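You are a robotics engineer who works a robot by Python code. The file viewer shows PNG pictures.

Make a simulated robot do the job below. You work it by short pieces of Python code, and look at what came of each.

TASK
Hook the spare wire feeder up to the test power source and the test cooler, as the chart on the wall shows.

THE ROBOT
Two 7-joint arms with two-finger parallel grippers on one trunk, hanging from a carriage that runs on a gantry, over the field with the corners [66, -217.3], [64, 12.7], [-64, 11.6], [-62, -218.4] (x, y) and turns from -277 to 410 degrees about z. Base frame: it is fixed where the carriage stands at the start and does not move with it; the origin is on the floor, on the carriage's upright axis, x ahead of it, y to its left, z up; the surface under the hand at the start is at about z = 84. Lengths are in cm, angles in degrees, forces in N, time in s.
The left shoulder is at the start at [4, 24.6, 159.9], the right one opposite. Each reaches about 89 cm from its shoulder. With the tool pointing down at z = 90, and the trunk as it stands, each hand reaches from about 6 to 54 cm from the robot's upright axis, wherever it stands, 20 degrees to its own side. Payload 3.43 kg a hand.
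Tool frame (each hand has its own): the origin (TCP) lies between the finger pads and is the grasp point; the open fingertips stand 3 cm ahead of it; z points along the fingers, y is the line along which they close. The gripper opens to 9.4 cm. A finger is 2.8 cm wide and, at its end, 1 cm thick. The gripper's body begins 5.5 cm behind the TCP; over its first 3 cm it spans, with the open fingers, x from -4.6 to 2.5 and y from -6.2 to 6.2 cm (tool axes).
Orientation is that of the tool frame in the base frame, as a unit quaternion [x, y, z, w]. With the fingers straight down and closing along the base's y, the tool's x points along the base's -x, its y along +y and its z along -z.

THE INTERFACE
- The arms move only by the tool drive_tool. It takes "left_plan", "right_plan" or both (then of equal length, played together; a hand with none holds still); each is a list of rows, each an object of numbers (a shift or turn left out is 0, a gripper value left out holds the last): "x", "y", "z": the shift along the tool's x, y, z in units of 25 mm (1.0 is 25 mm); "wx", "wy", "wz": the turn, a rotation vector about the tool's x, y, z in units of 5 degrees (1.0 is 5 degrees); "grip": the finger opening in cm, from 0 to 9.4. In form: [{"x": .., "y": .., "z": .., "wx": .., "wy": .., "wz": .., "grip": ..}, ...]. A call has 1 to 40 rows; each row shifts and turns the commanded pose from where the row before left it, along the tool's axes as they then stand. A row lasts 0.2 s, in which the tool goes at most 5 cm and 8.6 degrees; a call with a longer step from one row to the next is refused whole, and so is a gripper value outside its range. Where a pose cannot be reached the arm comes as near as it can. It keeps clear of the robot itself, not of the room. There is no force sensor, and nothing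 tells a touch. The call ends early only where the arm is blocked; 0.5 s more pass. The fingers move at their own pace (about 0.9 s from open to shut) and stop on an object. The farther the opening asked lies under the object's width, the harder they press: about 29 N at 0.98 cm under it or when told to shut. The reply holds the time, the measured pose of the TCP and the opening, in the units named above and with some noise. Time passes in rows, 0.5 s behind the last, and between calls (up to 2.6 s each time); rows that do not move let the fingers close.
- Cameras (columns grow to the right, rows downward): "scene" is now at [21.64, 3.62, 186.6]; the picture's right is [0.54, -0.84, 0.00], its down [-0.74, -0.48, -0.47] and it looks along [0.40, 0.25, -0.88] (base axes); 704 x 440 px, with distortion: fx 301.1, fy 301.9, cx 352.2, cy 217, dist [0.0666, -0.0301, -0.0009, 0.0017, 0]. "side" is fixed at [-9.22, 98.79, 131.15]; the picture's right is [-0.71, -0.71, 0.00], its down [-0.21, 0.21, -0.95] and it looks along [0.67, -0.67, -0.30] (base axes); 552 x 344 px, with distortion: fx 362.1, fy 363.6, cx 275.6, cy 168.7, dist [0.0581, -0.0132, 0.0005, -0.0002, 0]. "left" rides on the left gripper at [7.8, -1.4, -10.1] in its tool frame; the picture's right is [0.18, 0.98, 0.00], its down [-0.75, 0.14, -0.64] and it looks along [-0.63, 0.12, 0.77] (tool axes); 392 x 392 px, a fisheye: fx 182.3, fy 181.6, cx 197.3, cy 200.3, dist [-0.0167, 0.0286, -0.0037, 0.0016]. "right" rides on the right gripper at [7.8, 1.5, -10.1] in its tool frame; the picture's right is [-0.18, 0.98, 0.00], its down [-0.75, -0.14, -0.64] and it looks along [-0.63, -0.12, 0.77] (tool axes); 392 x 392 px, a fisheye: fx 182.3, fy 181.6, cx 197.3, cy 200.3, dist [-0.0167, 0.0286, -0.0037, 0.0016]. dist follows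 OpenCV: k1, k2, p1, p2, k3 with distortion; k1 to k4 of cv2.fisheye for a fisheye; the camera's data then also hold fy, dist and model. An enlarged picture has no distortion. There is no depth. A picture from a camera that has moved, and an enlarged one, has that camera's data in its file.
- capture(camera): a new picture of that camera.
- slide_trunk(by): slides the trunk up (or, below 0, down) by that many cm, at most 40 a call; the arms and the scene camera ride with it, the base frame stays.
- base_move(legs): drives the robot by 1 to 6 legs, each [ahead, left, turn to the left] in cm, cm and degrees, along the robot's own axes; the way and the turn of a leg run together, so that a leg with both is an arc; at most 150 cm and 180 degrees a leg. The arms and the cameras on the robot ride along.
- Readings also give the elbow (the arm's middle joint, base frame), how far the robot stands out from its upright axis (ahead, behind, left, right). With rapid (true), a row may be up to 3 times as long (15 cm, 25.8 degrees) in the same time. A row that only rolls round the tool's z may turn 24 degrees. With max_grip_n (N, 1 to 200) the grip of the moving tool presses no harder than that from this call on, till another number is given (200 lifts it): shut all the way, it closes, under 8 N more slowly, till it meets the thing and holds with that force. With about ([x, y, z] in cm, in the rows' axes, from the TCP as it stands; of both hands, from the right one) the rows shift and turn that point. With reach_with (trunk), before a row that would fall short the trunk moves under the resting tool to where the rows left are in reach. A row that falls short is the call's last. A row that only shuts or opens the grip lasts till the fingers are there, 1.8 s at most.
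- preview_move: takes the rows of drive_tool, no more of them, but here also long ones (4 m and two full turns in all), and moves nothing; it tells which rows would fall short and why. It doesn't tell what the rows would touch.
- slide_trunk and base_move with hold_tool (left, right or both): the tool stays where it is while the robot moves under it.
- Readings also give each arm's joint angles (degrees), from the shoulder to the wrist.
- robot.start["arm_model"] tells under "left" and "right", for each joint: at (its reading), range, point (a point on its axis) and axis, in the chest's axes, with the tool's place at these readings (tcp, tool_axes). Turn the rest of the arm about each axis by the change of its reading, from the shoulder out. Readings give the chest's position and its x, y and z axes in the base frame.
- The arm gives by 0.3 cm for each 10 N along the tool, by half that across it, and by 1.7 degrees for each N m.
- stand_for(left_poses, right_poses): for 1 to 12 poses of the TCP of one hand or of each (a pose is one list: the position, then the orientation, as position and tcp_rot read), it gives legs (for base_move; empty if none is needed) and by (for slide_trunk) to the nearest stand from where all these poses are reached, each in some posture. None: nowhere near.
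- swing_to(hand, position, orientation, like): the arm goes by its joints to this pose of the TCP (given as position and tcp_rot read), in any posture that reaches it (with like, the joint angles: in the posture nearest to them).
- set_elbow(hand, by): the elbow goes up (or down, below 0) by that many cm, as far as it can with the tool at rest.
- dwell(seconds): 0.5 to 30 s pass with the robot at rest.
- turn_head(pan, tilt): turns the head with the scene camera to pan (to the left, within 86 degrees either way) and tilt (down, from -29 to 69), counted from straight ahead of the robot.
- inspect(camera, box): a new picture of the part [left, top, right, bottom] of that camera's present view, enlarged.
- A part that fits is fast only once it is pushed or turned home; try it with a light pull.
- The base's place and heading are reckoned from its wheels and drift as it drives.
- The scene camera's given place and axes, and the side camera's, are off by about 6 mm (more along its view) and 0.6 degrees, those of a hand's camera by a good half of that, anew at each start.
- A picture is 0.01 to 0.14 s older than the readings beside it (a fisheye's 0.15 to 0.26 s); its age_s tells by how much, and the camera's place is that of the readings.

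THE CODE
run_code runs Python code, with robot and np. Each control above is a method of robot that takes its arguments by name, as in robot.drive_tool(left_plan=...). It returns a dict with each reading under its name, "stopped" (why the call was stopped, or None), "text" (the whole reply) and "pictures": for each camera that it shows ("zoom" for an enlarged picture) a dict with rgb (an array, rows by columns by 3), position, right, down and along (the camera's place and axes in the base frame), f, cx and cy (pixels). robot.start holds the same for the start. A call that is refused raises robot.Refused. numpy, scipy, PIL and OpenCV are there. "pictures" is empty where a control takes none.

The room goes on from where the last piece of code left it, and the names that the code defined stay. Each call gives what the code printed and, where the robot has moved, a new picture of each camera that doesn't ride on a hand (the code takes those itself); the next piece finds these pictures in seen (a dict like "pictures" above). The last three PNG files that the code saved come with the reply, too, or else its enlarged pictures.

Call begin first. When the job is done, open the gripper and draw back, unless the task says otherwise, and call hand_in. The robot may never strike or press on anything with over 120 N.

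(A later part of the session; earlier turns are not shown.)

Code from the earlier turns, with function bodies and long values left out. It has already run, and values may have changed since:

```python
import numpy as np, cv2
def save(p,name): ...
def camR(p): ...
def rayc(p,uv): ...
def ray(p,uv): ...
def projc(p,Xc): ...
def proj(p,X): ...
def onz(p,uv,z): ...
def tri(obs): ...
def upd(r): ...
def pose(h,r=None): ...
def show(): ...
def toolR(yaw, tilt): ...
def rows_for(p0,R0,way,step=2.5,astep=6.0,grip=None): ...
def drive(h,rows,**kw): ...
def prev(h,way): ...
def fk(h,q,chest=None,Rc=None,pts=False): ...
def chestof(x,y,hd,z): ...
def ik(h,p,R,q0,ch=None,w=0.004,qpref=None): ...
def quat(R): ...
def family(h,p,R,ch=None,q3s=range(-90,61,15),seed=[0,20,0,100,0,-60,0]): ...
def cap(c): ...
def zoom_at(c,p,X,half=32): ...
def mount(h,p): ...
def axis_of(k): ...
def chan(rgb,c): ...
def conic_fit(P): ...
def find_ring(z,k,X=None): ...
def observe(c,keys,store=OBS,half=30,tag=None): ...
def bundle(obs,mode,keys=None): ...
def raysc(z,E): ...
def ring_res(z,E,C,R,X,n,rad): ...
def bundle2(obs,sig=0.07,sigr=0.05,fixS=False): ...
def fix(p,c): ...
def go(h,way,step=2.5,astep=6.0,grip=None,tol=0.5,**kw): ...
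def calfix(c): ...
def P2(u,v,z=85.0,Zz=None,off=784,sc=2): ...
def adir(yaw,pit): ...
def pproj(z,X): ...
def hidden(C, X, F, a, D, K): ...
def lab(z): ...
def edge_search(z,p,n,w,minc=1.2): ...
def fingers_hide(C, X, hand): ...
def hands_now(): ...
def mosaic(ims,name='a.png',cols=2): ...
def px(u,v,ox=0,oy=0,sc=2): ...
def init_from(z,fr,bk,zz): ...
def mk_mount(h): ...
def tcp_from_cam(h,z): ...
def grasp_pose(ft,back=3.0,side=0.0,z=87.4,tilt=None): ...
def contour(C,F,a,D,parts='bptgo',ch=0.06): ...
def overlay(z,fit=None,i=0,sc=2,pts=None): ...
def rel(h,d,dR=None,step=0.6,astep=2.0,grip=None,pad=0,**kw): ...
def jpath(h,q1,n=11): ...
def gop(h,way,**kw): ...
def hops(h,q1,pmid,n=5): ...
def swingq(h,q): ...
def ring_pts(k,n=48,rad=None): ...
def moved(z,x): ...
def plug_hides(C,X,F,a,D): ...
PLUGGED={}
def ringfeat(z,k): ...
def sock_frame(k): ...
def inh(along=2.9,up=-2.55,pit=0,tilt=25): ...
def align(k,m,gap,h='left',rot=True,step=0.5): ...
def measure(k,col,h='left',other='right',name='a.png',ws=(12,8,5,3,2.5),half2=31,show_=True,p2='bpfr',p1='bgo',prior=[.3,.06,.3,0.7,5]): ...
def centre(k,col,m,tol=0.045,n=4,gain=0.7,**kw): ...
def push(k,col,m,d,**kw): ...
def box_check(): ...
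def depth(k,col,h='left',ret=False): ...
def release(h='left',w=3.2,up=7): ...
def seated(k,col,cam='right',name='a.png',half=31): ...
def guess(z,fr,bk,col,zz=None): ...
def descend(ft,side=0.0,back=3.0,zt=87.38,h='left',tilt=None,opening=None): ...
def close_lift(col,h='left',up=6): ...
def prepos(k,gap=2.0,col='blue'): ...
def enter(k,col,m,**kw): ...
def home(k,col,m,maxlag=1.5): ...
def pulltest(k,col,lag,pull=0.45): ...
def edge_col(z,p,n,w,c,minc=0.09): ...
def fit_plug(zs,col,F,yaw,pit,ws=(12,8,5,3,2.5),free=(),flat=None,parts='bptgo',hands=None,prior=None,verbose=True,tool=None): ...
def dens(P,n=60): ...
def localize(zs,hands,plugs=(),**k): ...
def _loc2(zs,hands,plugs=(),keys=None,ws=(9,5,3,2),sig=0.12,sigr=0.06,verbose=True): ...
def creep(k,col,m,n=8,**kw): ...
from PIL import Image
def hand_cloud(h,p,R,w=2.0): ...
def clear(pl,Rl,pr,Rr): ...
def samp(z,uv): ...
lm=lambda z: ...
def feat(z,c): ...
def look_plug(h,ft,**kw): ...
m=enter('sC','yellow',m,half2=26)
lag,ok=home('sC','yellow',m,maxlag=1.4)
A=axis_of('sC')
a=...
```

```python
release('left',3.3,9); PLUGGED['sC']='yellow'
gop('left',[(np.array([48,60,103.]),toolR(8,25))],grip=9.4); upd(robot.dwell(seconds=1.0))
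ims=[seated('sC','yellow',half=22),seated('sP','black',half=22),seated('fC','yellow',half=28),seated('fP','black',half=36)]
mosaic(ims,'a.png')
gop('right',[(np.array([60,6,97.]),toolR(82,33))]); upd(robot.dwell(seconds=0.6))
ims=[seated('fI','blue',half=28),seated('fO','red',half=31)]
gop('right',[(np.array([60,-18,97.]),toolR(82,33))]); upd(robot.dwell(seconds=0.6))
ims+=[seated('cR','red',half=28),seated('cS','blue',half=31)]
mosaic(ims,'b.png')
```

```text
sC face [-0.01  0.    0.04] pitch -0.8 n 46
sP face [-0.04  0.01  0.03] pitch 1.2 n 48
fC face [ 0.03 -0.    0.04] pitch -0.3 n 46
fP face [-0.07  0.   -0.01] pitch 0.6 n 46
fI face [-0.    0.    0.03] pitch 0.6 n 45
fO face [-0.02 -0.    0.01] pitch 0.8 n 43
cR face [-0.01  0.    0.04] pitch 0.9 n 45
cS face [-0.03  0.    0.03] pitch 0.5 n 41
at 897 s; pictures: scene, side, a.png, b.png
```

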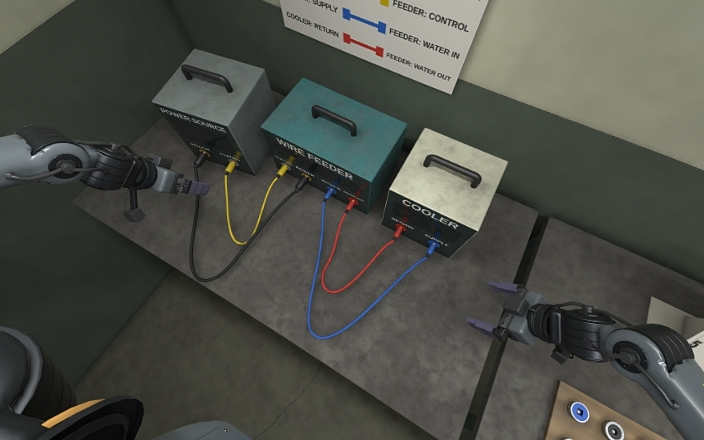

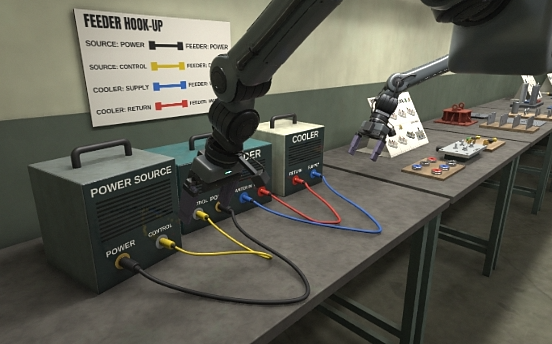

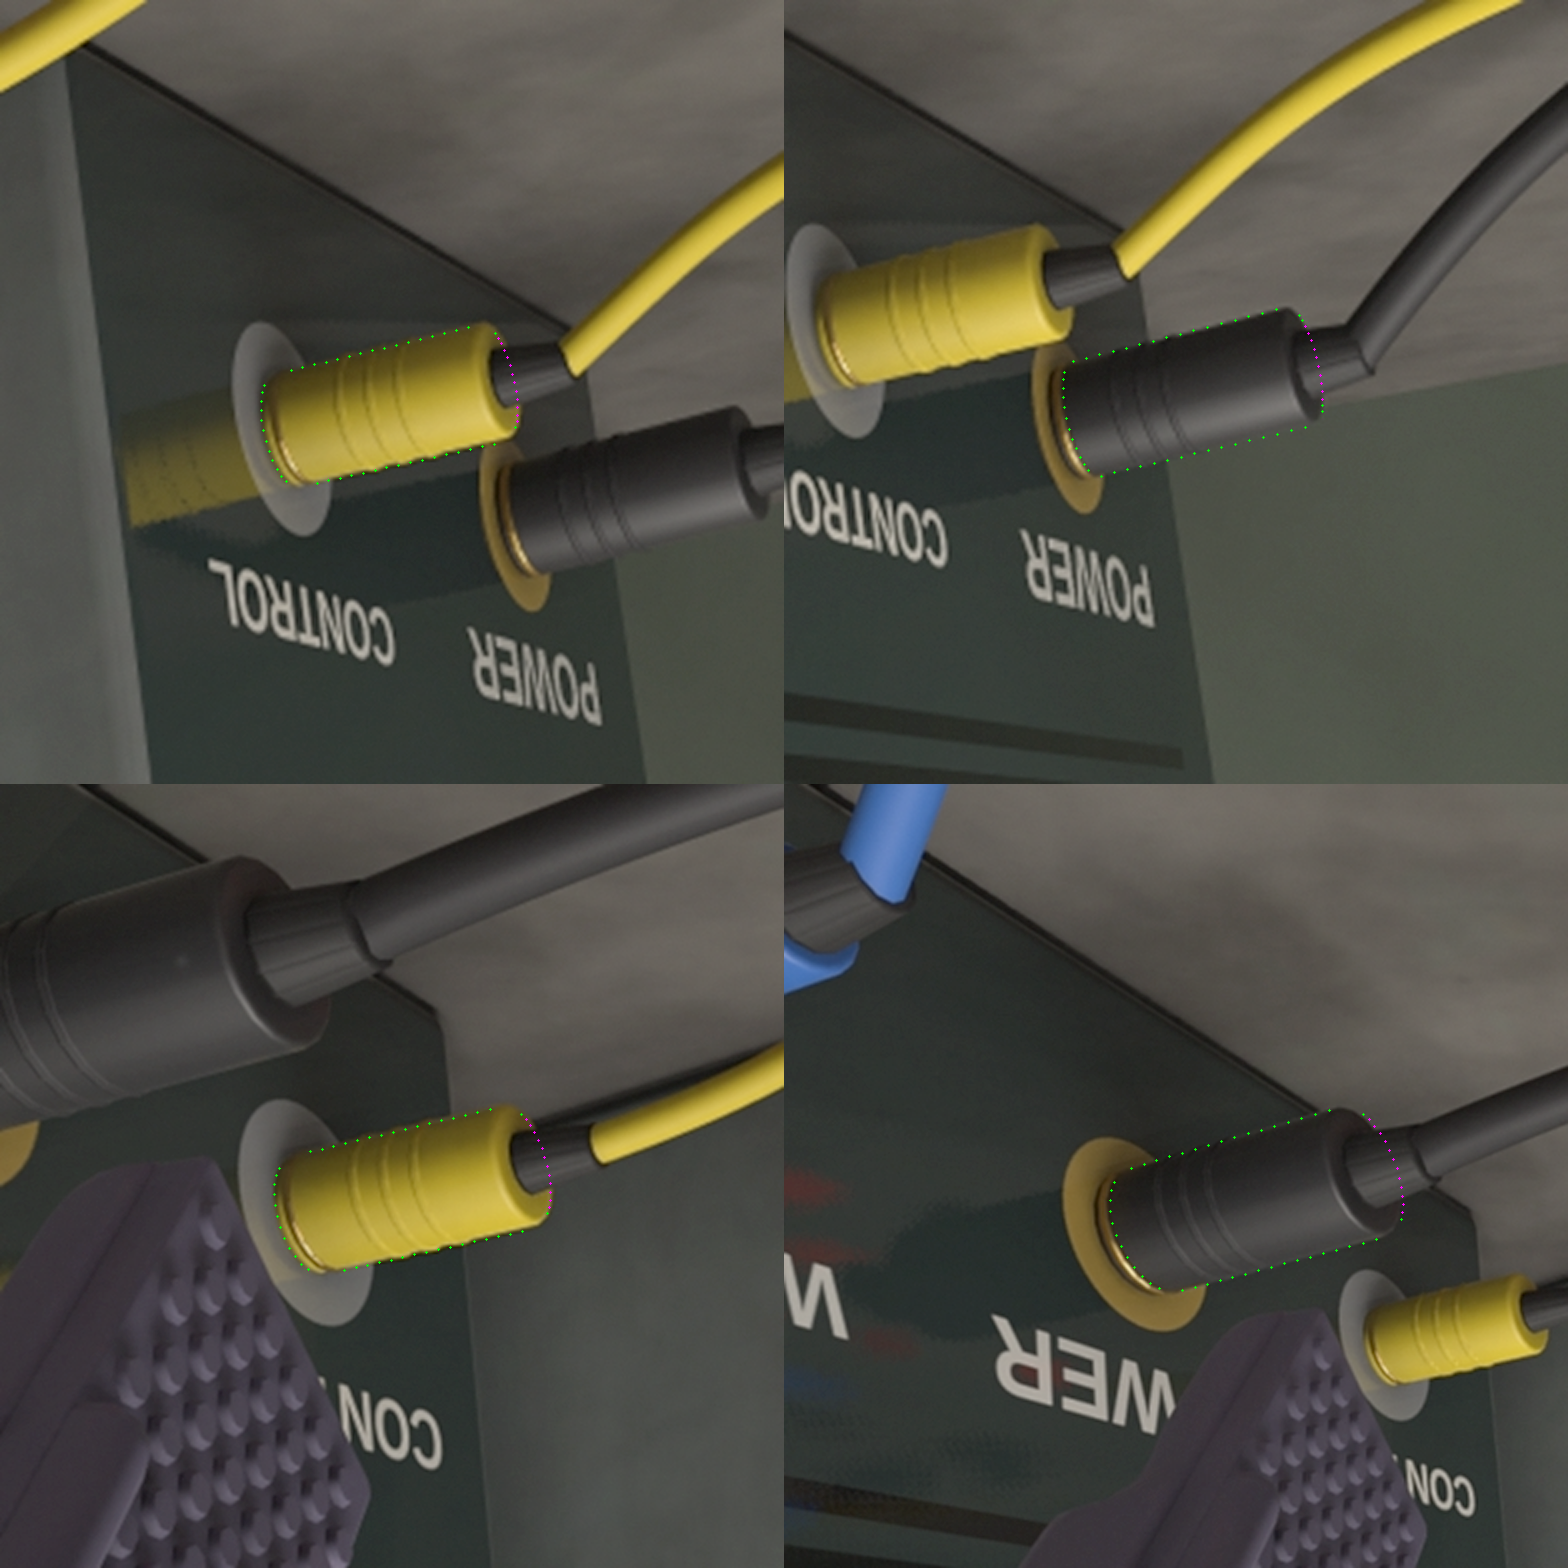

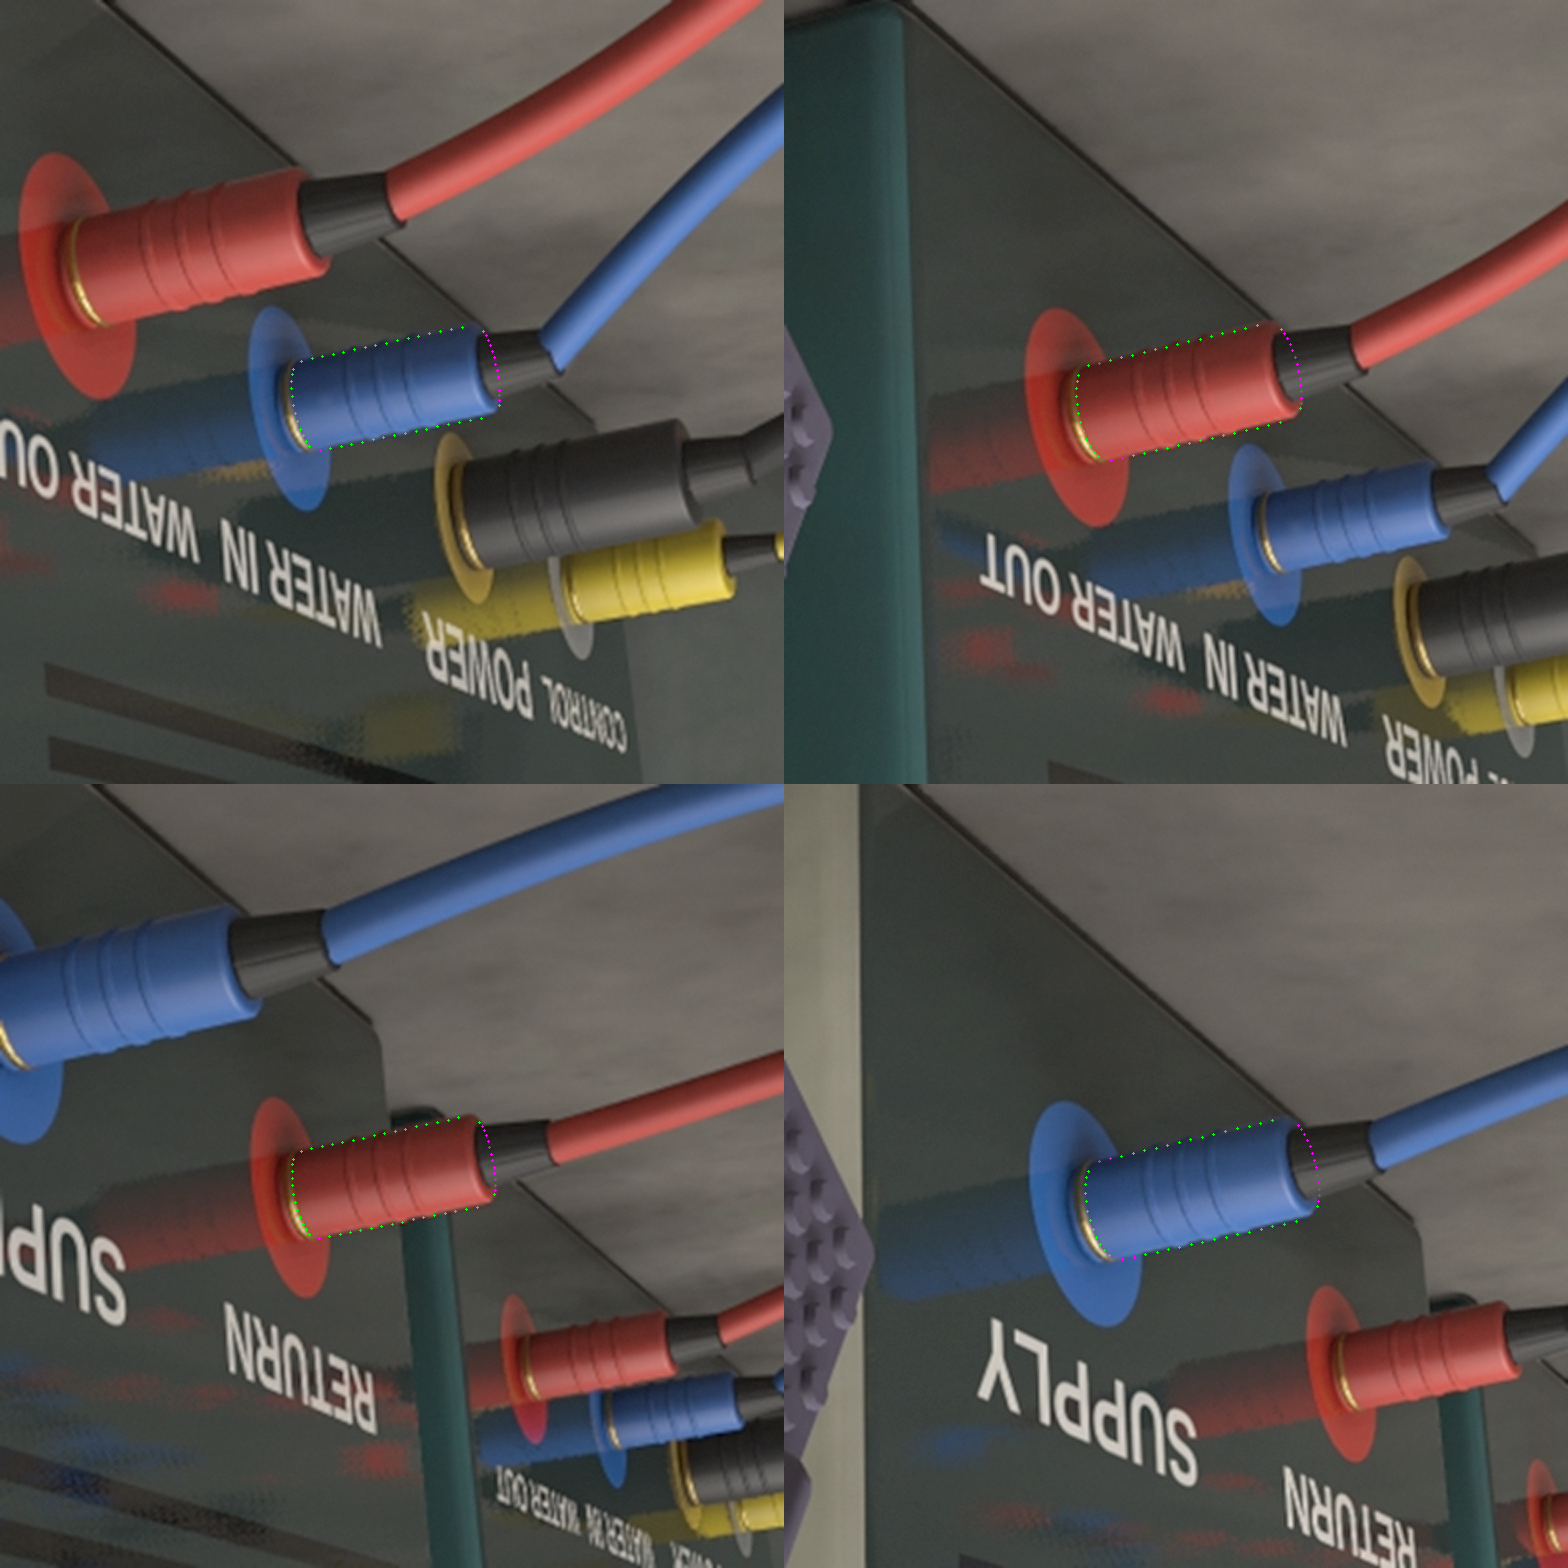

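```python
gop('right',[(np.array([50,-24,102.]),toolR(70,25))])
r=upd(robot.slide_trunk(by=14)); print(r['stopped'],r['left_position'],r['right_position'],r['left_width'],r['right_width'])
upd(robot.dwell(seconds=5))
r=upd(robot.turn_head(pan=28,tilt=55))
c=fix(cap('scene'),'scene'); Image.fromarray(c['rgb']).resize((1408,880),Image.LANCZOS).save('a.png')
try: print(box_check())
except Exception as e: print('box_check',e)
sd=fix(cap('side'),'side'); z=fix(zoom_at('side',sd,np.array([62,42,88]),75),'side'); Image.fromarray(z['rgb']).resize((1104,690),Image.LANCZOS).save('b.png')
```

```text
None [47.83, 60.15, 117.14] [49.92, -24.15, 115.88] 9.37 9.36
side px shift (about 0.06 cm each) {}
None
at 908 s; pictures: scene, side, a.png, b.png
```

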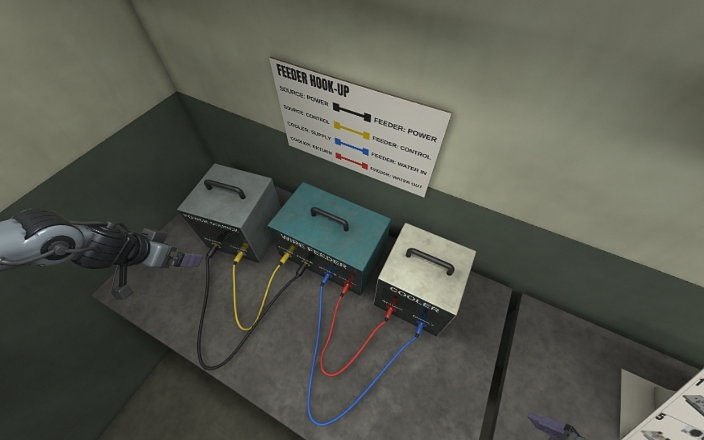

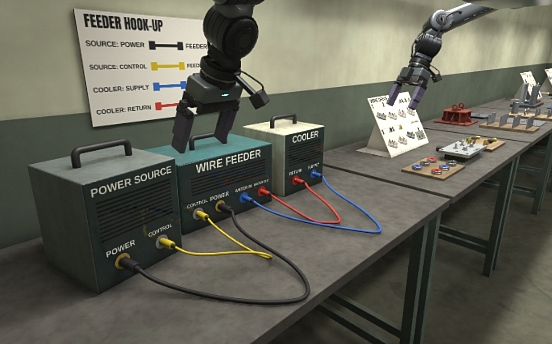

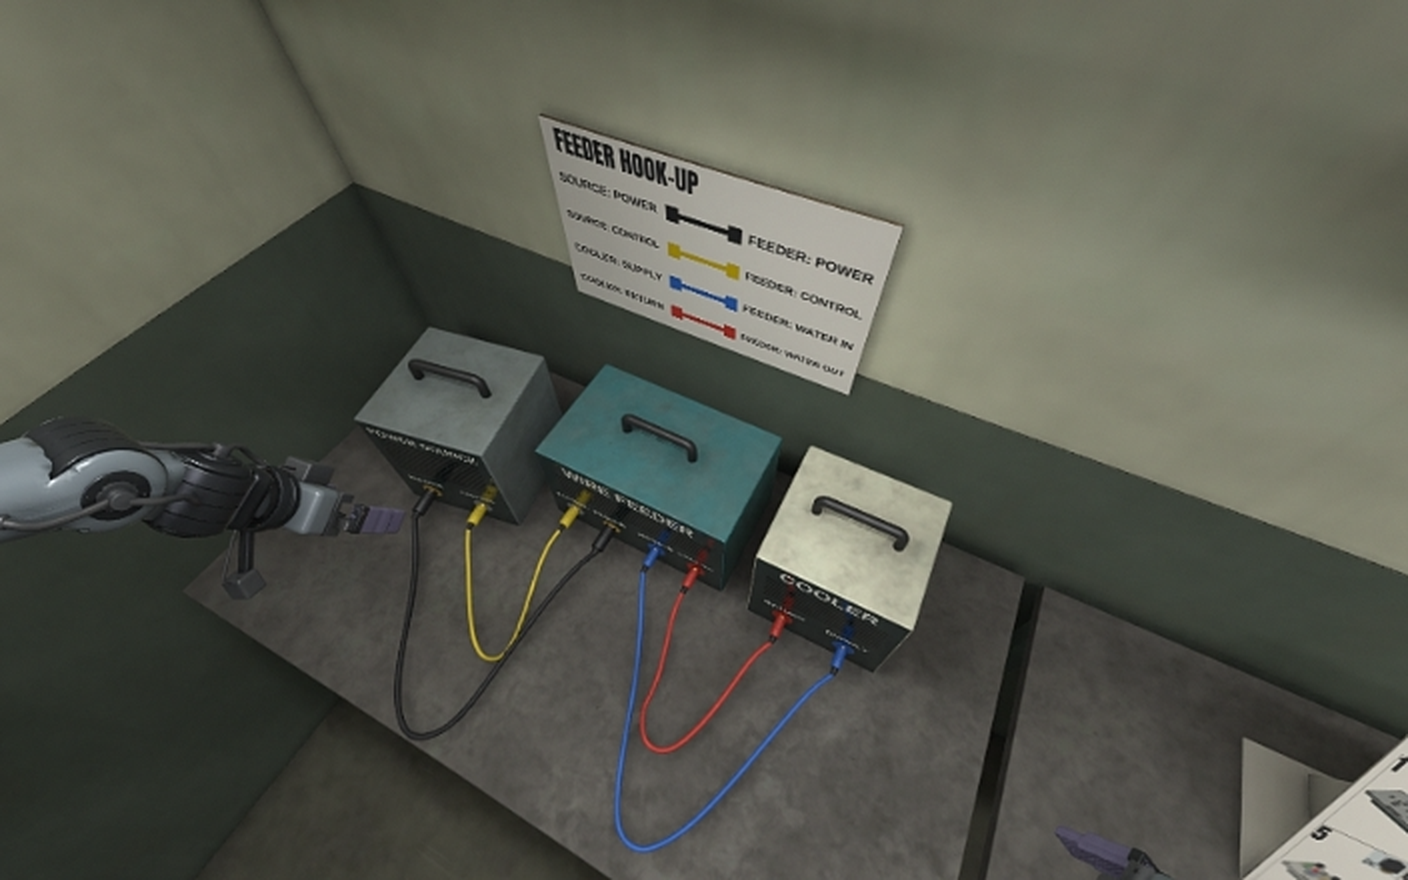

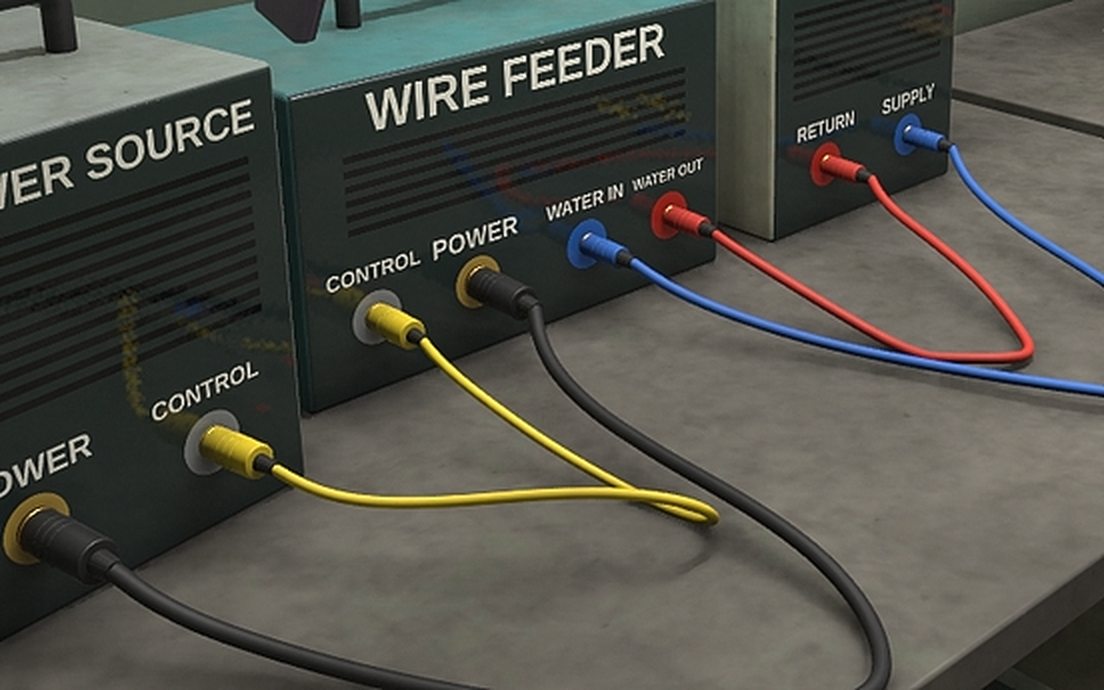

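Request:
hand_in()

```text
Handed in.
```

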